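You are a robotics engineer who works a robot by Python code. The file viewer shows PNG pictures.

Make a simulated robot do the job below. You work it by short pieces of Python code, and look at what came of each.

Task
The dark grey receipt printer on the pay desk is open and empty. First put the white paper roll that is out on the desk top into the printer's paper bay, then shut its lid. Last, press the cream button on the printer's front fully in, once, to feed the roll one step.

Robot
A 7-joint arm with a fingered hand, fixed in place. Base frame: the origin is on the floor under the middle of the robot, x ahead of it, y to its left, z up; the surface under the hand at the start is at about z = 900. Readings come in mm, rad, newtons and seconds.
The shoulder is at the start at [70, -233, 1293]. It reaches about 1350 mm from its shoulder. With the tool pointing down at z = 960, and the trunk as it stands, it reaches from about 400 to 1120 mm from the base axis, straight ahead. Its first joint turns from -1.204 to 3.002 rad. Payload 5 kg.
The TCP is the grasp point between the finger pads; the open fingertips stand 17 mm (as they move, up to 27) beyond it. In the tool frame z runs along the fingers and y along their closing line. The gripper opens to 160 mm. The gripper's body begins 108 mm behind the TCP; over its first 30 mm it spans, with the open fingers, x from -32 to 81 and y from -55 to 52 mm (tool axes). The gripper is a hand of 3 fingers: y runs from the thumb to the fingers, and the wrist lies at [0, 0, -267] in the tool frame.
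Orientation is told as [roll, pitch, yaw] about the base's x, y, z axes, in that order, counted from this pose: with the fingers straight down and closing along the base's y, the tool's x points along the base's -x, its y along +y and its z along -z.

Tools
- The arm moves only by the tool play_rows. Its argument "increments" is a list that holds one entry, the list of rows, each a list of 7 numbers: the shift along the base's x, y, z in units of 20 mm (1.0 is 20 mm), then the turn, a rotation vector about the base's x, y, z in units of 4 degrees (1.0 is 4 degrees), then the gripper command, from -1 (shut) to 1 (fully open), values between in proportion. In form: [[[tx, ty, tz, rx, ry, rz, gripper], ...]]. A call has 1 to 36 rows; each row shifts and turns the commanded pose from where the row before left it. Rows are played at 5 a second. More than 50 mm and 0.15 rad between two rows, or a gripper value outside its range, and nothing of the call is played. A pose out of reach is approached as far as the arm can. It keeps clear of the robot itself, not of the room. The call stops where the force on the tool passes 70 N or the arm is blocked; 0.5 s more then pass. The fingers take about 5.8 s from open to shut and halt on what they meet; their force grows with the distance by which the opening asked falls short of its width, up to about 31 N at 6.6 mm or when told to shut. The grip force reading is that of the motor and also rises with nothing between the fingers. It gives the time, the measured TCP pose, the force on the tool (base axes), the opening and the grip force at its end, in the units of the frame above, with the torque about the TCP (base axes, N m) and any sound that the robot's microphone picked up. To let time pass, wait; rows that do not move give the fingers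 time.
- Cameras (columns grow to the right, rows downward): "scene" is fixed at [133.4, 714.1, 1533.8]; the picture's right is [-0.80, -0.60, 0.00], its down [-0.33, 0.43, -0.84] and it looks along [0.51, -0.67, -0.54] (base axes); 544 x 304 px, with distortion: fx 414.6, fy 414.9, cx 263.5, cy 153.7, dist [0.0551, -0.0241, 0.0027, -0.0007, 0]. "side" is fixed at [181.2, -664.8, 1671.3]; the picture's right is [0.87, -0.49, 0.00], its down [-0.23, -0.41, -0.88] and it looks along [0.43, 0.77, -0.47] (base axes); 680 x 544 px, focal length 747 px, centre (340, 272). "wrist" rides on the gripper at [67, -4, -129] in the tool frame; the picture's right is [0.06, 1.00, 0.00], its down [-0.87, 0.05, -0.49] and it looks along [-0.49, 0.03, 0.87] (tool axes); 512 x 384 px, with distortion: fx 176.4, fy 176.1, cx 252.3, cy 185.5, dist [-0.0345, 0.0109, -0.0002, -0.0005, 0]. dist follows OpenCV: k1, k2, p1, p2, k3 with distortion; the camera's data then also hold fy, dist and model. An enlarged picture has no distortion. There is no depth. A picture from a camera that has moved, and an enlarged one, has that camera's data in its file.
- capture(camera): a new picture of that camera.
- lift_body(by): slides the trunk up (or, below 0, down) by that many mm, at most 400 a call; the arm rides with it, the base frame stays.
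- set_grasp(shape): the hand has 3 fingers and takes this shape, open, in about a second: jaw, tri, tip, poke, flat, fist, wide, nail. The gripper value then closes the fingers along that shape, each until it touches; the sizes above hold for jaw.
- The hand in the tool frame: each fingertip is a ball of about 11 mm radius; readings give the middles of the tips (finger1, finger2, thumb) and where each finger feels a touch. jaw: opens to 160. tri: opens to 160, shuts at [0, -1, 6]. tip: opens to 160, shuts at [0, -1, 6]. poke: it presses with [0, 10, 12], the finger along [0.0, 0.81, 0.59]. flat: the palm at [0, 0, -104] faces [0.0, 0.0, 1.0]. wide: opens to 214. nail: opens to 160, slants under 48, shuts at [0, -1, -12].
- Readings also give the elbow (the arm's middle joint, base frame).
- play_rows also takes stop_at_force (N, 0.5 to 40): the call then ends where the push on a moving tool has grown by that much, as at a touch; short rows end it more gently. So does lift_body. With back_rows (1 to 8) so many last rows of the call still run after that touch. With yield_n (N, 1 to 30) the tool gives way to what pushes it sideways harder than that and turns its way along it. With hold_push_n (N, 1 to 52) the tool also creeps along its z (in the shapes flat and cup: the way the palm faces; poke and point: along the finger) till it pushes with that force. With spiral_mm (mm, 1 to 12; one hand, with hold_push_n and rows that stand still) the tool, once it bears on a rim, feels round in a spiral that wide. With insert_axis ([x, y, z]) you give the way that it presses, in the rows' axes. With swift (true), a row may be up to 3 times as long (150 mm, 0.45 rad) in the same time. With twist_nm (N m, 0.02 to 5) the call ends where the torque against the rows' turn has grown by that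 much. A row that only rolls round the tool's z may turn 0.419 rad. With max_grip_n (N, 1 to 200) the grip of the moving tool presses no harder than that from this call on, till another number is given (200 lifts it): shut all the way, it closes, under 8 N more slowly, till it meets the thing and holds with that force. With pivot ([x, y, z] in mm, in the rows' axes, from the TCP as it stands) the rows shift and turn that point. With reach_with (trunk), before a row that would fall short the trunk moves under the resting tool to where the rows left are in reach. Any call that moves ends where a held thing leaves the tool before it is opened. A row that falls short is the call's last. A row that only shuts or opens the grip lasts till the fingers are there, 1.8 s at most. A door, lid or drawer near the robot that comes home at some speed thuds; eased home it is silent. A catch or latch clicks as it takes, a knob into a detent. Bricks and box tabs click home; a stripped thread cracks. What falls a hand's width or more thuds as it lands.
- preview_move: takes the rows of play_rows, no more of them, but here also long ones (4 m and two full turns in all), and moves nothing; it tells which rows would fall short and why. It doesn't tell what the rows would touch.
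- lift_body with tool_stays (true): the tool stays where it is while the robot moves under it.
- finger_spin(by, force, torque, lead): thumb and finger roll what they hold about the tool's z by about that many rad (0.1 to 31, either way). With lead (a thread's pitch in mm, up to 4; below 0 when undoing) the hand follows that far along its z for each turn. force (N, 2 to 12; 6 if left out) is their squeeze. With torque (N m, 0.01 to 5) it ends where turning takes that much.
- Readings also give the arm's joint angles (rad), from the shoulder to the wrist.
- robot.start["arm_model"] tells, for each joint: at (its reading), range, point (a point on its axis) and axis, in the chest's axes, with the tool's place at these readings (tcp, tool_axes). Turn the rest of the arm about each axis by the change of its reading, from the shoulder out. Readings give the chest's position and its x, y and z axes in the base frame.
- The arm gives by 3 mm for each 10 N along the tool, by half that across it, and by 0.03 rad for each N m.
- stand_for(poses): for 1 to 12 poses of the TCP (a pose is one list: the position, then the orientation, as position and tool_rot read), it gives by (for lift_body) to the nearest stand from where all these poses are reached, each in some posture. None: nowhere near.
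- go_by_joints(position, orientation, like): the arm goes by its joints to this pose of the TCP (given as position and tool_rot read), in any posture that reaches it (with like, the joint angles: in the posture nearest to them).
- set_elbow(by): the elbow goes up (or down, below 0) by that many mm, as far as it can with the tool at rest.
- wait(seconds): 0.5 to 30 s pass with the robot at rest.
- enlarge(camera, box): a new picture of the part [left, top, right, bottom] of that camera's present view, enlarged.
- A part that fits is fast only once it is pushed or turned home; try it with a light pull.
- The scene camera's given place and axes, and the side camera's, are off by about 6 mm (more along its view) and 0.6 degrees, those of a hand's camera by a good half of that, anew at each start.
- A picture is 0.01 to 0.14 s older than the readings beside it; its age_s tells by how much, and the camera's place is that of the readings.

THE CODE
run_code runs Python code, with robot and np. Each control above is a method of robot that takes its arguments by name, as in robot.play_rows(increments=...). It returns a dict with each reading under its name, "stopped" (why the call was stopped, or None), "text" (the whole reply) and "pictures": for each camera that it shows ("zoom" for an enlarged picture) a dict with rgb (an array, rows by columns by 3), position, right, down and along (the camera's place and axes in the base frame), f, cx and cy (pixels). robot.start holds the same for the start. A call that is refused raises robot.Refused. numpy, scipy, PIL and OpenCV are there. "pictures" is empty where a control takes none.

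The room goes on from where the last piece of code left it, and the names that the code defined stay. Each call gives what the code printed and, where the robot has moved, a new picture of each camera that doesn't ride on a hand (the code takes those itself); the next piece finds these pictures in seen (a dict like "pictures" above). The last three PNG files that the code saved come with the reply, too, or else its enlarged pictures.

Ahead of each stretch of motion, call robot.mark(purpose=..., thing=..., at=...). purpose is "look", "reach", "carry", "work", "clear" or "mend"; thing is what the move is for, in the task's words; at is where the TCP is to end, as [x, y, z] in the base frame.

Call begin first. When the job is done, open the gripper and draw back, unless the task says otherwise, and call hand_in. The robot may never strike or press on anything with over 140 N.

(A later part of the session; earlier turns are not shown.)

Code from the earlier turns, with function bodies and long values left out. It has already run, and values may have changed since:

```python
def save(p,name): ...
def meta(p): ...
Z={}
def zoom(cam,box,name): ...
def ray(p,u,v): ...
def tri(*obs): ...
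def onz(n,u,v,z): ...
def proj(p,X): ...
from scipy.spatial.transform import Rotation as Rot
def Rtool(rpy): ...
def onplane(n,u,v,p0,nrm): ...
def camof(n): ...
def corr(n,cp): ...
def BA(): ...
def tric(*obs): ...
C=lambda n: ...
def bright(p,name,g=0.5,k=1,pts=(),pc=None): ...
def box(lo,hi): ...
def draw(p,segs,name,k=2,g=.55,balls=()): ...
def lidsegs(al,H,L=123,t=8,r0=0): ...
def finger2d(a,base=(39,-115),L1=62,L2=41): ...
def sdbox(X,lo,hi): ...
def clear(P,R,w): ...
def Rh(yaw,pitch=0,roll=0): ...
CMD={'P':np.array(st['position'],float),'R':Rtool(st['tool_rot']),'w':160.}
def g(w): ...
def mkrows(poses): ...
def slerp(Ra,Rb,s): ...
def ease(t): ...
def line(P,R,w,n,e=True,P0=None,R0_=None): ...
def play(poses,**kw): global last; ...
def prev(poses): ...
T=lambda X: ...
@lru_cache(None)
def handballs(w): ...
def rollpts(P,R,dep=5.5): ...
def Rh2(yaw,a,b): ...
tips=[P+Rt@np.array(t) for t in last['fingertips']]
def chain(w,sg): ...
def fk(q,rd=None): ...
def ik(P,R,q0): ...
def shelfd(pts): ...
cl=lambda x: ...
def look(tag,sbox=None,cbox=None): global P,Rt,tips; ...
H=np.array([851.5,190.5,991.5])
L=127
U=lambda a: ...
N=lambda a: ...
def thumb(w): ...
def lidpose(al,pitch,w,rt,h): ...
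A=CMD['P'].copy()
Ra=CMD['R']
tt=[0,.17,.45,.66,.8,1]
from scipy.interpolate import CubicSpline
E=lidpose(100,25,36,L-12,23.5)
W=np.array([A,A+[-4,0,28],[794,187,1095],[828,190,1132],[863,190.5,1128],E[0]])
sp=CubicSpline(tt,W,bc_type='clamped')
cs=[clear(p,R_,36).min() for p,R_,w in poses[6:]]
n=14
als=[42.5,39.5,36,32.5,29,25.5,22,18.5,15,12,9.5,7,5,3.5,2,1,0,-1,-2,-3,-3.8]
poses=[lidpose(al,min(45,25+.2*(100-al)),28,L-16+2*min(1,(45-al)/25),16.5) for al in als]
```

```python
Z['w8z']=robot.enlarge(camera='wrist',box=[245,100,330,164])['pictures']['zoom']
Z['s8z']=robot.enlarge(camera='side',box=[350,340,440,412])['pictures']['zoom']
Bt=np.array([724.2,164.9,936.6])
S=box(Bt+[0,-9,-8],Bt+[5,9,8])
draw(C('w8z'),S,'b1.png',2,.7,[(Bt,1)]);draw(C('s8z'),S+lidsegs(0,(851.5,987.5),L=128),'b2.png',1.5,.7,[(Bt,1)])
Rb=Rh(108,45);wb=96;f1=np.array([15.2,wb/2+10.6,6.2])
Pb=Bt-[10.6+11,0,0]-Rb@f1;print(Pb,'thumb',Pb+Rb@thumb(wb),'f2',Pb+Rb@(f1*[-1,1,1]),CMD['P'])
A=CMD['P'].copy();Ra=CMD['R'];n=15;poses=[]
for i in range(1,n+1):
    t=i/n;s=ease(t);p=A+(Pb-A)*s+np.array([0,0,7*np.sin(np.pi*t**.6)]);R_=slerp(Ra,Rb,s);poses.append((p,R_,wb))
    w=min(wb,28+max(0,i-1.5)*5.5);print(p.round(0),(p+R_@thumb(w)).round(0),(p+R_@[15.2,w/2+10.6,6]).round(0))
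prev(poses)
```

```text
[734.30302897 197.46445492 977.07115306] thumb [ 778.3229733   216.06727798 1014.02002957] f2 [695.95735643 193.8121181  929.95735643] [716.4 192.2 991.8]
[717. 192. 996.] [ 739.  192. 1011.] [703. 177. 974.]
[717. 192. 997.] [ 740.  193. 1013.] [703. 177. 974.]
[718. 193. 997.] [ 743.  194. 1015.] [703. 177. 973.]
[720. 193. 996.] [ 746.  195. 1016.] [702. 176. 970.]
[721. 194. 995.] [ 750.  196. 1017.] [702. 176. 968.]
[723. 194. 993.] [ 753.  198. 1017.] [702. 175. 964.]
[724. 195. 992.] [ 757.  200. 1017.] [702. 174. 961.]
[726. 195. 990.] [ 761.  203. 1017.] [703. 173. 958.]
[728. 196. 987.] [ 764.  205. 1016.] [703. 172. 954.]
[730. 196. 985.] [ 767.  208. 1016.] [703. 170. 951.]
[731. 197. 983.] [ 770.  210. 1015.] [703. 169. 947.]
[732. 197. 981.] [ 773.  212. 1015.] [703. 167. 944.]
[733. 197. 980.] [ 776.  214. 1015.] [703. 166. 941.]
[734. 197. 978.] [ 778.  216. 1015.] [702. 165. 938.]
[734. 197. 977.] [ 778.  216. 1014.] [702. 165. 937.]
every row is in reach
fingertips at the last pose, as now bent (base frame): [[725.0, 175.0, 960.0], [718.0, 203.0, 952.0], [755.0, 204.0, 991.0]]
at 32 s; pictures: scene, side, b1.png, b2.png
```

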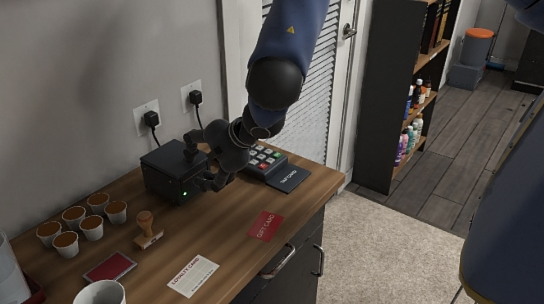

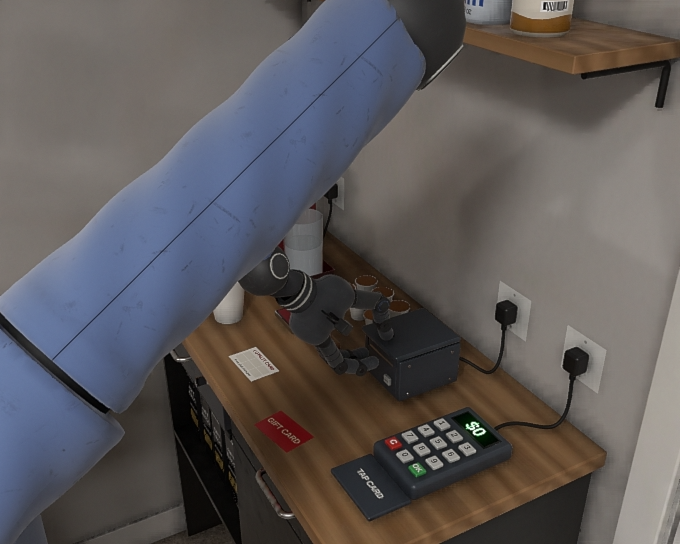

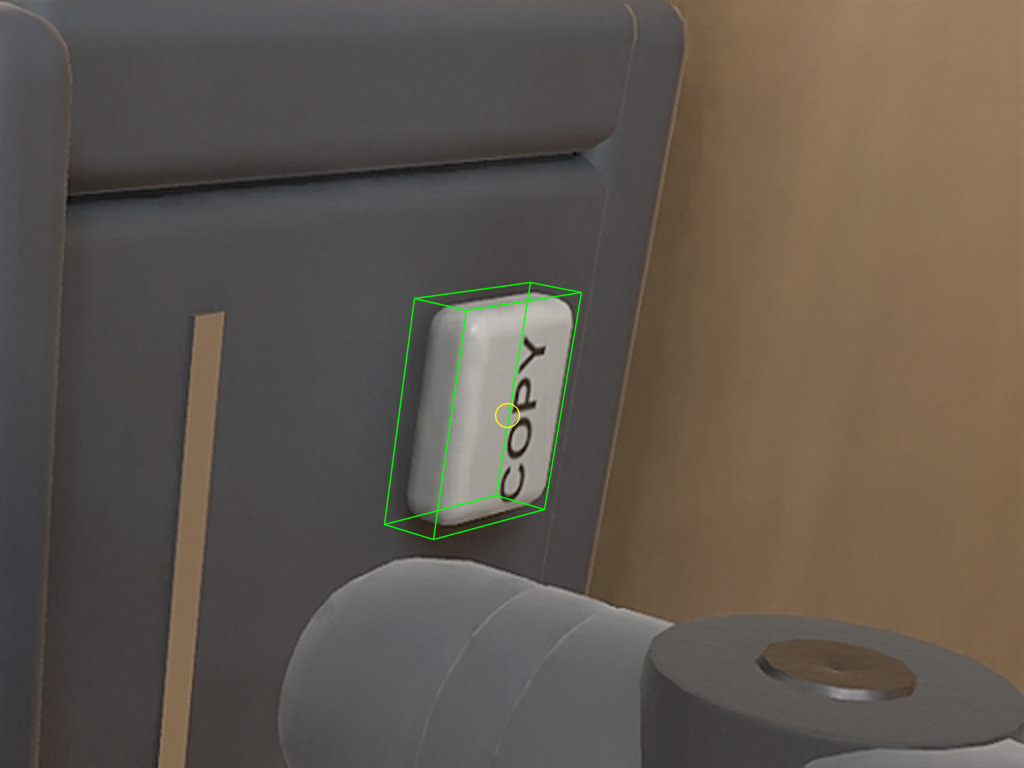

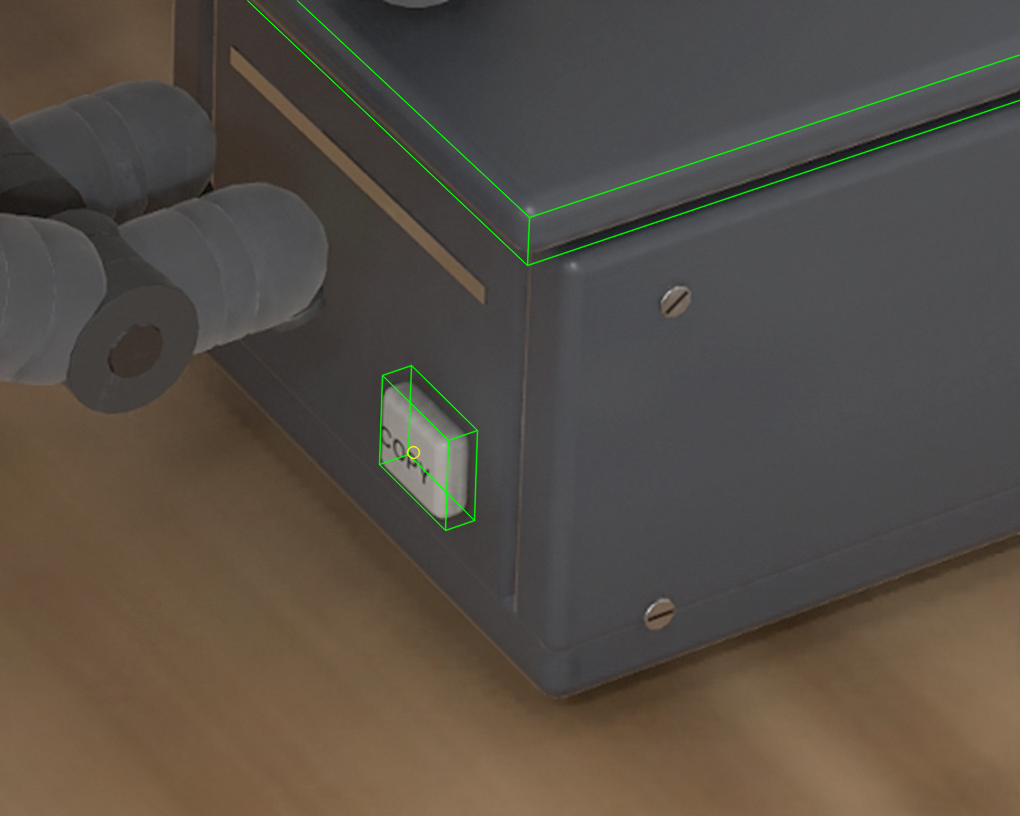

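```python
Bt=np.array([724.2,164.6,936.5])
Rb=Rot.from_euler('z',18,degrees=True).as_matrix()@Rh(90,45);wb=96;f1=np.array([15.2,wb/2+10.6,6.2])
Pb=Bt-[10.6+9,0,0]-Rb@f1;print(Pb,'thumb',Pb+Rb@thumb(wb),'f2',Pb+Rb@(f1*[-1,1,1]))
A=CMD['P'].copy();Ra=CMD['R'];n=15;poses=[];chk=[]
for i in range(1,n+1):
    t=i/n;s=ease(t);p=A+(Pb-A)*s+np.array([0,0,5*np.sin(np.pi*t**.6)]);R_=slerp(Ra,Rb,s);poses.append((p,R_,wb))
    w=min(wb,28+max(0,i-2)*5.3);chk.append([(p+R_@thumb(w))[2],(p+R_@[15.2,w/2+10.6,6])[0]])
chk=np.array(chk);print(chk.T.round(0));assert chk[:,0].min()>1009 and chk[:,1].max()<709
robot.mark(purpose='reach',thing='cream button',at=Pb.tolist())
r=play(poses,max_grip_n=200)
look('9',[325,300,465,420],[135,140,255,215]);print(np.round(tips,1))
draw(C('s9'),[],'b2.png',1.5,.6,[(t,10.6) for t in tips]+[(Bt,1)])
```

```text
[735.14186371 190.50587889 982.32051942] thumb [ 778.98876669  204.75260129 1021.35281374] f2 [695.20588337 193.5121181  936.5       ]
[[1010. 1010. 1012. 1014. 1015. 1016. 1016. 1017. 1017. 1018. 1018. 1019.
  1020. 1021. 1021.]
 [ 703.  704.  704.  704.  704.  704.  705.  705.  706.  706.  707.  707.
   706.  706.  704.]]
clock: 35.4
position: [734.4, 189.3, 981.3]
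tool_rot: [-0.785, -0.001, 1.878]
contact_force: [0.1, 0.1, 0.4]
torque: [0.01, -0.02, 0.02]
opening: 95.8
grip_force: 0.0
shape: jaw
fingertips: [[14.6, 58.0, 7.0], [-15.5, 58.2, 5.9], [0.1, -60.2, 4.8]]
joint angles: [2.08, -0.038, -2.185, 2.049, -0.904, -0.586, 0.143]
elbow: [568.6, -179.9, 1550.7]
joints allow a turn about the tool's z of: [2.967, -2.269]
trunk travel left (down, up): [-684.0, 256.0]
chest position: [5.7, -1.7, 1293.8]
chest axes: [[1.0, 0.0, -0.0045], [0.0, 1.0, 0.0011], [0.0045, -0.0011, 1.0]]
err [-0.7 -1.2 -1. ]
[[ 704.4  164.5  935.3]
 [ 694.4  192.9  936. ]
 [ 778.3  203.1 1020.5]]
at 35 s; pictures: scene, side, b1.png, b3.png, b2.png
```

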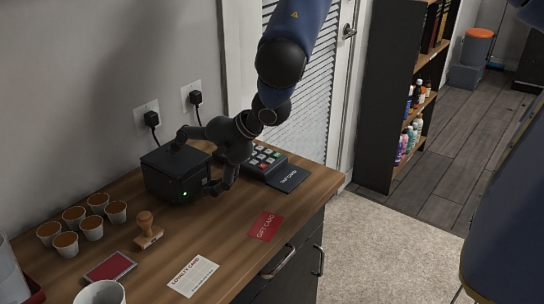

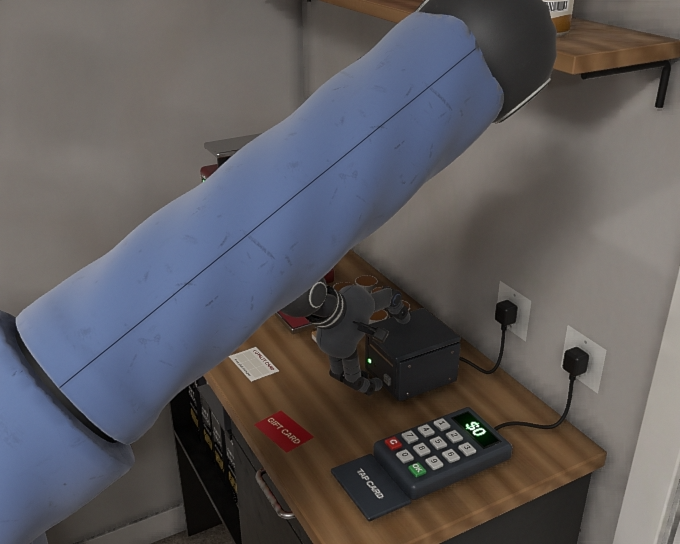

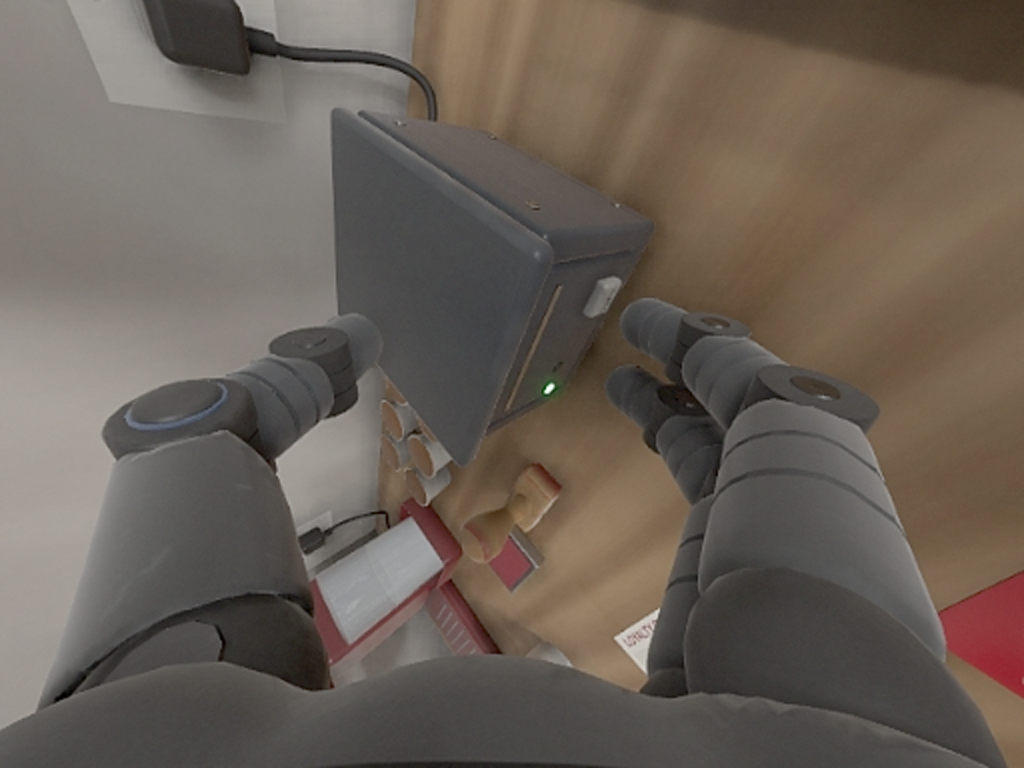

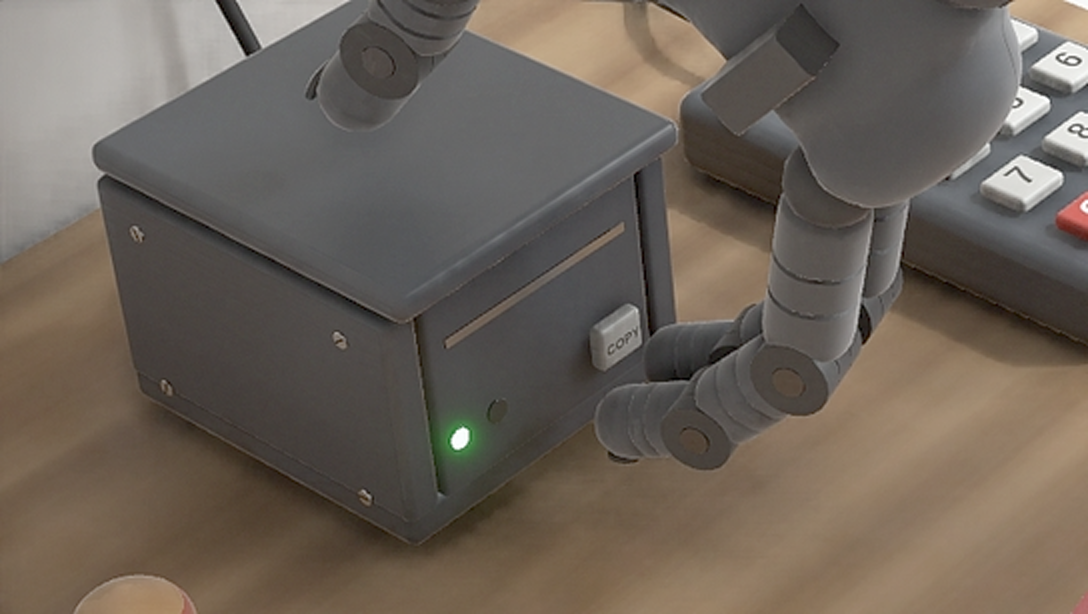

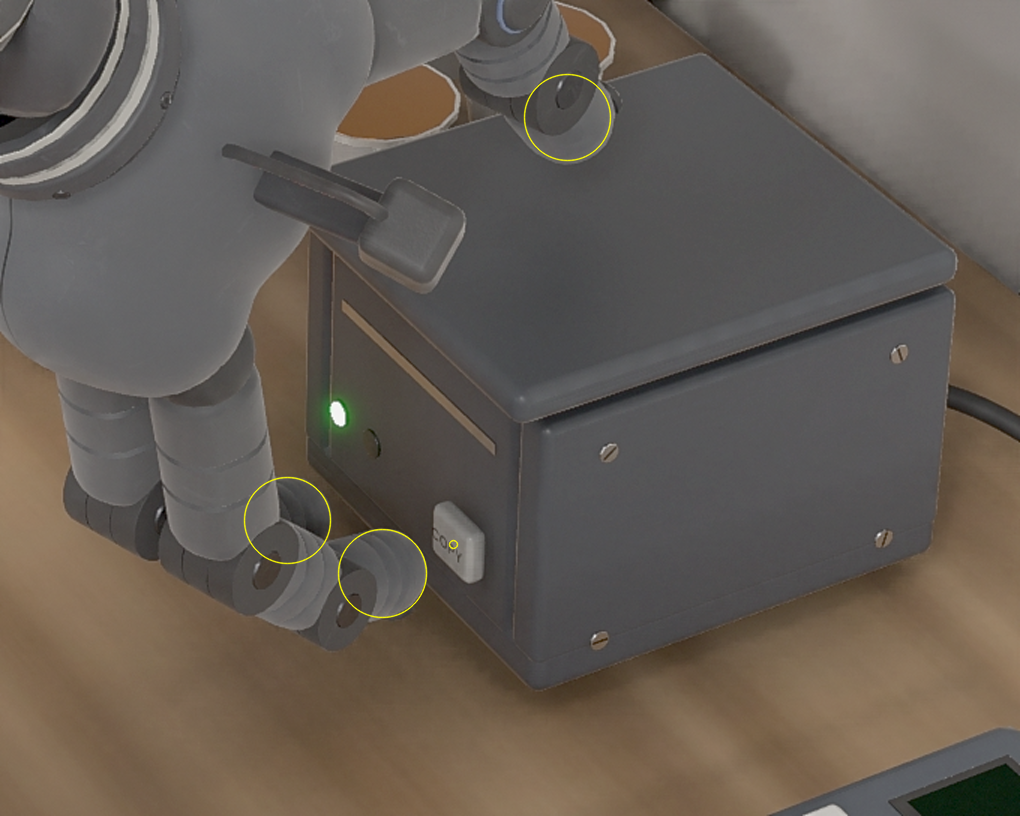

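```python
A=CMD['P'].copy()
d=list(np.cumsum([2.5,3,2.5,1.5]+[1.25]*11))
poses=[(A+[x,0,min(1.2,x/6)],Rb,wb) for x in d]
e=poses[-1][0];poses+=[(e+[-x,0,0],Rb,wb) for x in(5,12,19)]
robot.mark(purpose='work',thing='cream button',at=(A+[14,0,1.2]).tolist())
print(np.round(d,1))
r=play(poses,stop_at_force=14,back_rows=3)
look('10',[325,300,465,420],[135,140,255,215]);print(np.round(tips,1))
```

```text
[ 2.5  5.5  8.   9.5 10.8 12.  13.2 14.5 15.8 17.  18.2 19.5 20.8 22.
 23.2]
clock: 39.7
position: [737.7, 187.9, 982.0]
tool_rot: [-0.788, -0.004, 1.887]
contact_force: [-0.4, -0.8, 0.9]
torque: [0.05, -0.01, 0.03]
opening: 94.6
grip_force: 0.1
shape: jaw
fingertips: [[15.2, 55.3, 7.5], [-15.5, 58.2, 5.9], [-0.4, -61.3, 5.6]]
joint angles: [2.079, -0.028, -2.189, 2.046, -0.887, -0.59, 0.122]
elbow: [571.9, -188.9, 1550.9]
joints allow a turn about the tool's z of: [2.967, -2.269]
trunk travel left (down, up): [-684.0, 256.0]
chest position: [5.6, -1.7, 1293.7]
chest axes: [[1.0, 0.0, -0.0044], [0.0, 1.0, 0.0011], [0.0044, -0.0011, 1.0]]
heard: click
err [-1.7 -2.6 -1.5]
[[ 710.4  163.1  937.4]
 [ 697.8  191.3  936.6]
 [ 782.5  202.8 1021.5]]
at 40 s; pictures: scene, side, b1.png, b2.png, b3.png
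```

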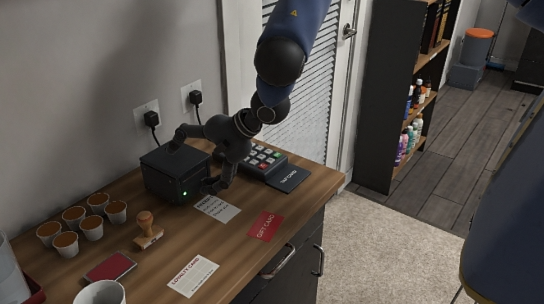

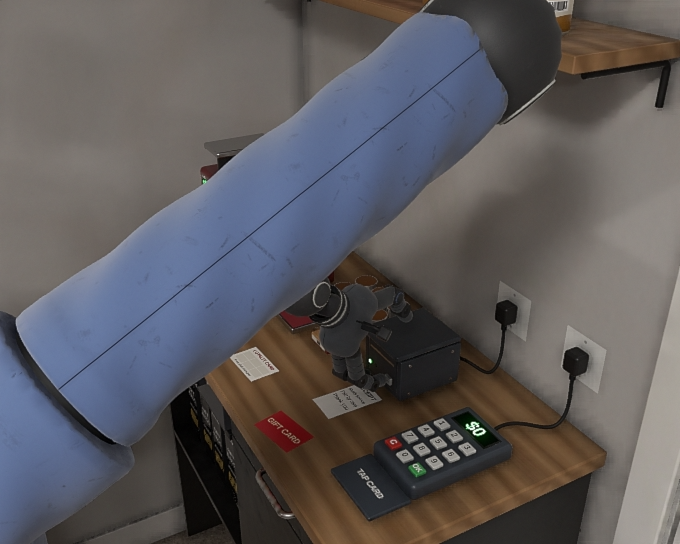

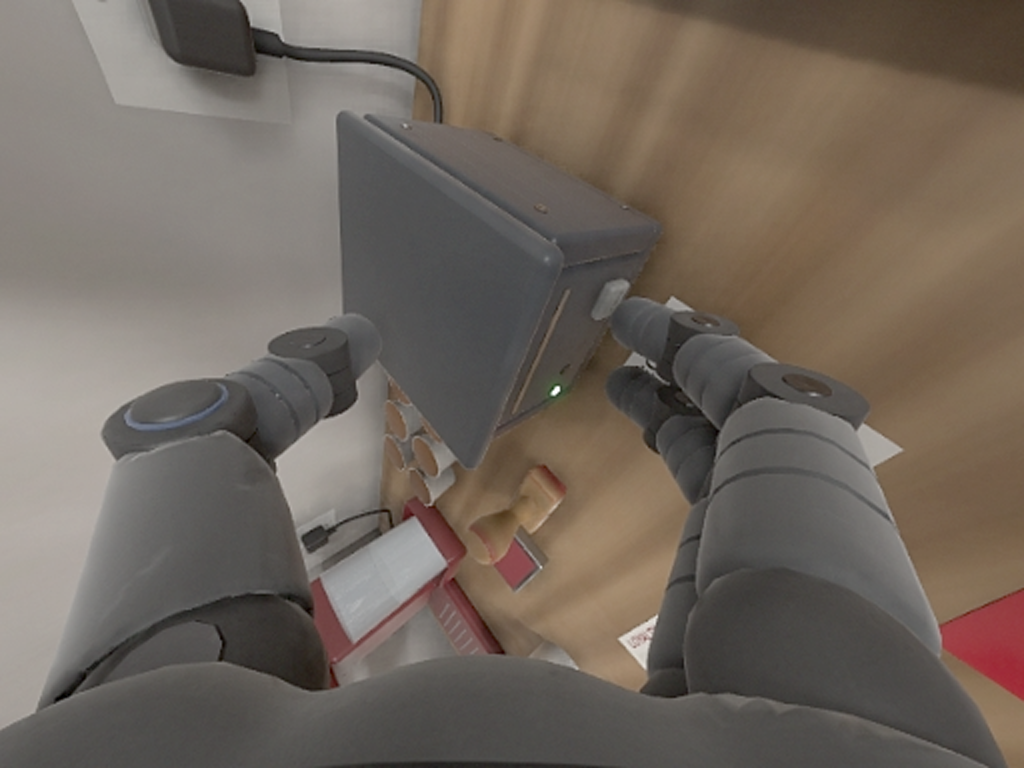

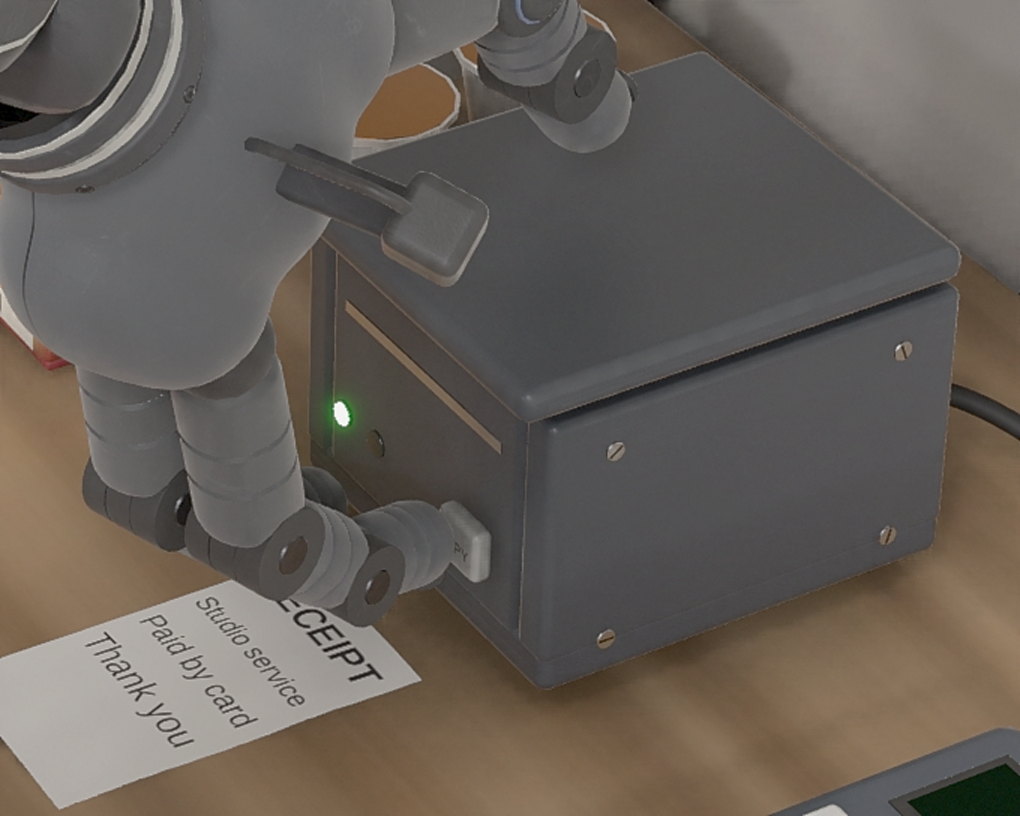

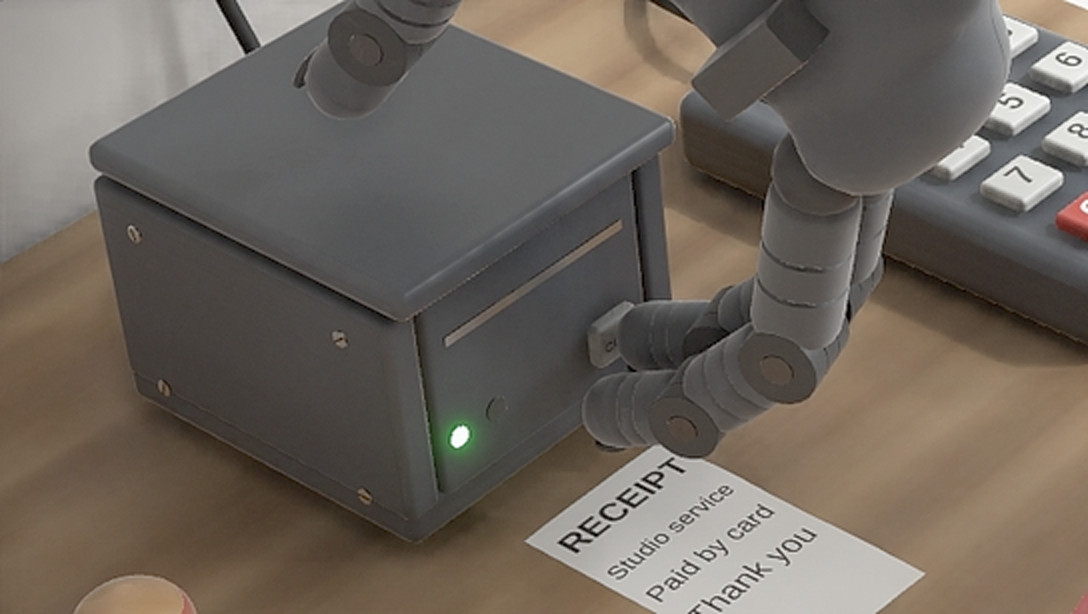

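```python
A=CMD['P'].copy();Bk=np.array([630.,180,1110]);n=13
poses=[(np.r_[A[:2]+(Bk-A)[:2]*ease(i/n),A[2]+(Bk-A)[2]*ease(i/n)**1.2],Rb,160) for i in range(1,n+1)]
robot.mark(purpose='clear',thing='cream button',at=Bk.tolist())
r=play(poses)
look('11',[290,290,490,440],[115,120,275,230])
```

```text
clock: 42.8
position: [628.9, 178.1, 1109.3]
tool_rot: [-0.787, -0.005, 1.885]
contact_force: [-0.2, -0.5, 0.5]
torque: [0.0, 0.04, -0.05]
opening: 159.9
grip_force: 0.1
shape: jaw
fingertips: [[14.6, 90.8, 7.3], [-14.5, 91.5, 7.1], [0.4, -92.4, 5.2]]
joint angles: [2.313, -0.017, -2.0, 2.274, -1.059, -0.426, 0.389]
elbow: [493.7, -190.2, 1662.2]
joints allow a turn about the tool's z of: [2.618, -3.316]
trunk travel left (down, up): [-684.0, 256.0]
chest position: [5.0, -1.7, 1293.8]
chest axes: [[1.0, 0.0, -0.0038], [0.0, 1.0, 0.0011], [0.0038, -0.0011, 1.0]]
err [-1.1 -1.9 -0.7]
at 43 s; pictures: scene, side, b1.png, b2.png, b3.png
```

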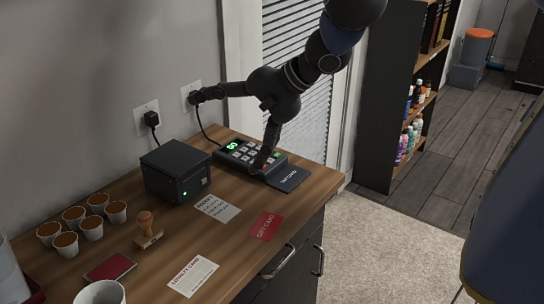

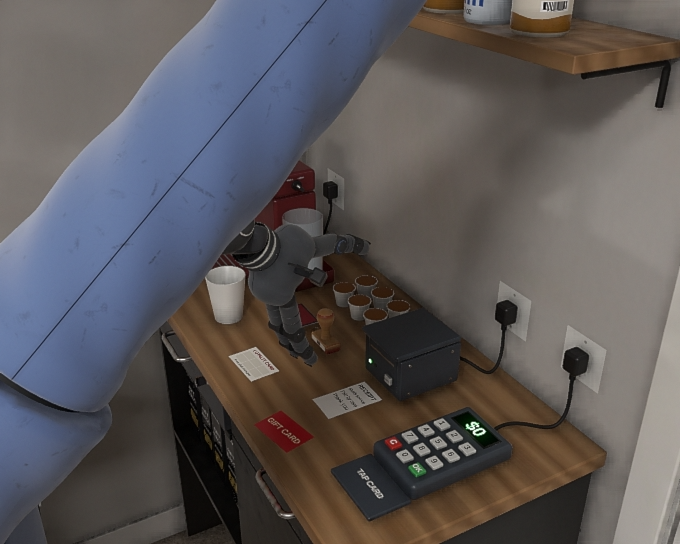

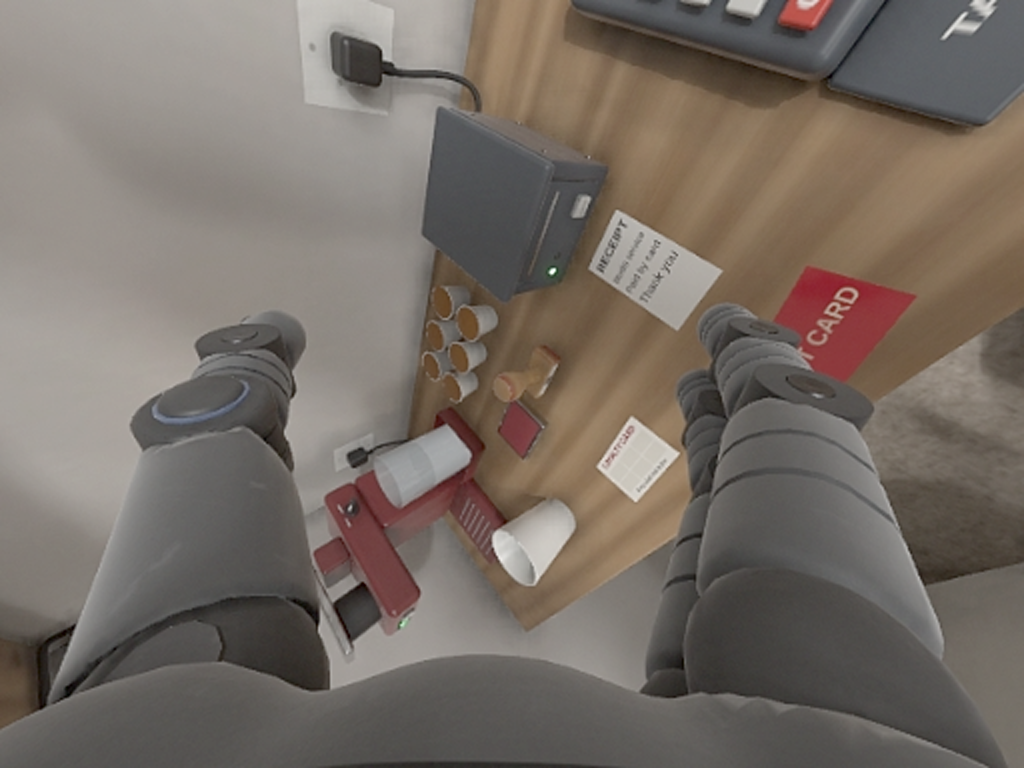

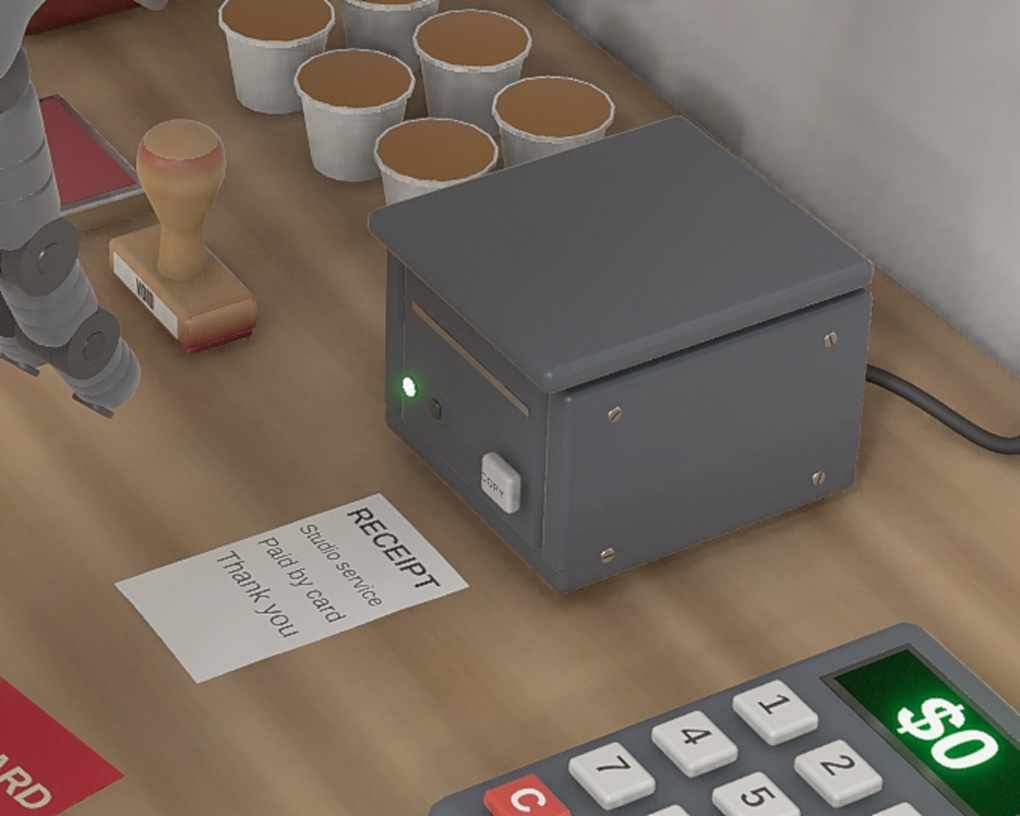

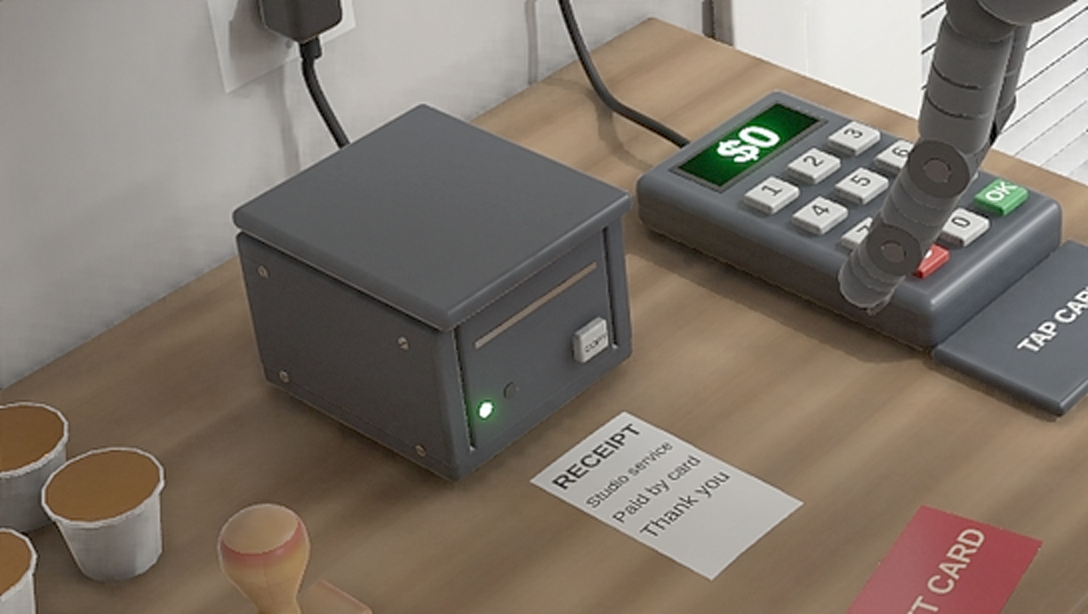

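Request:
hand_in()

```text
Handed in.
```

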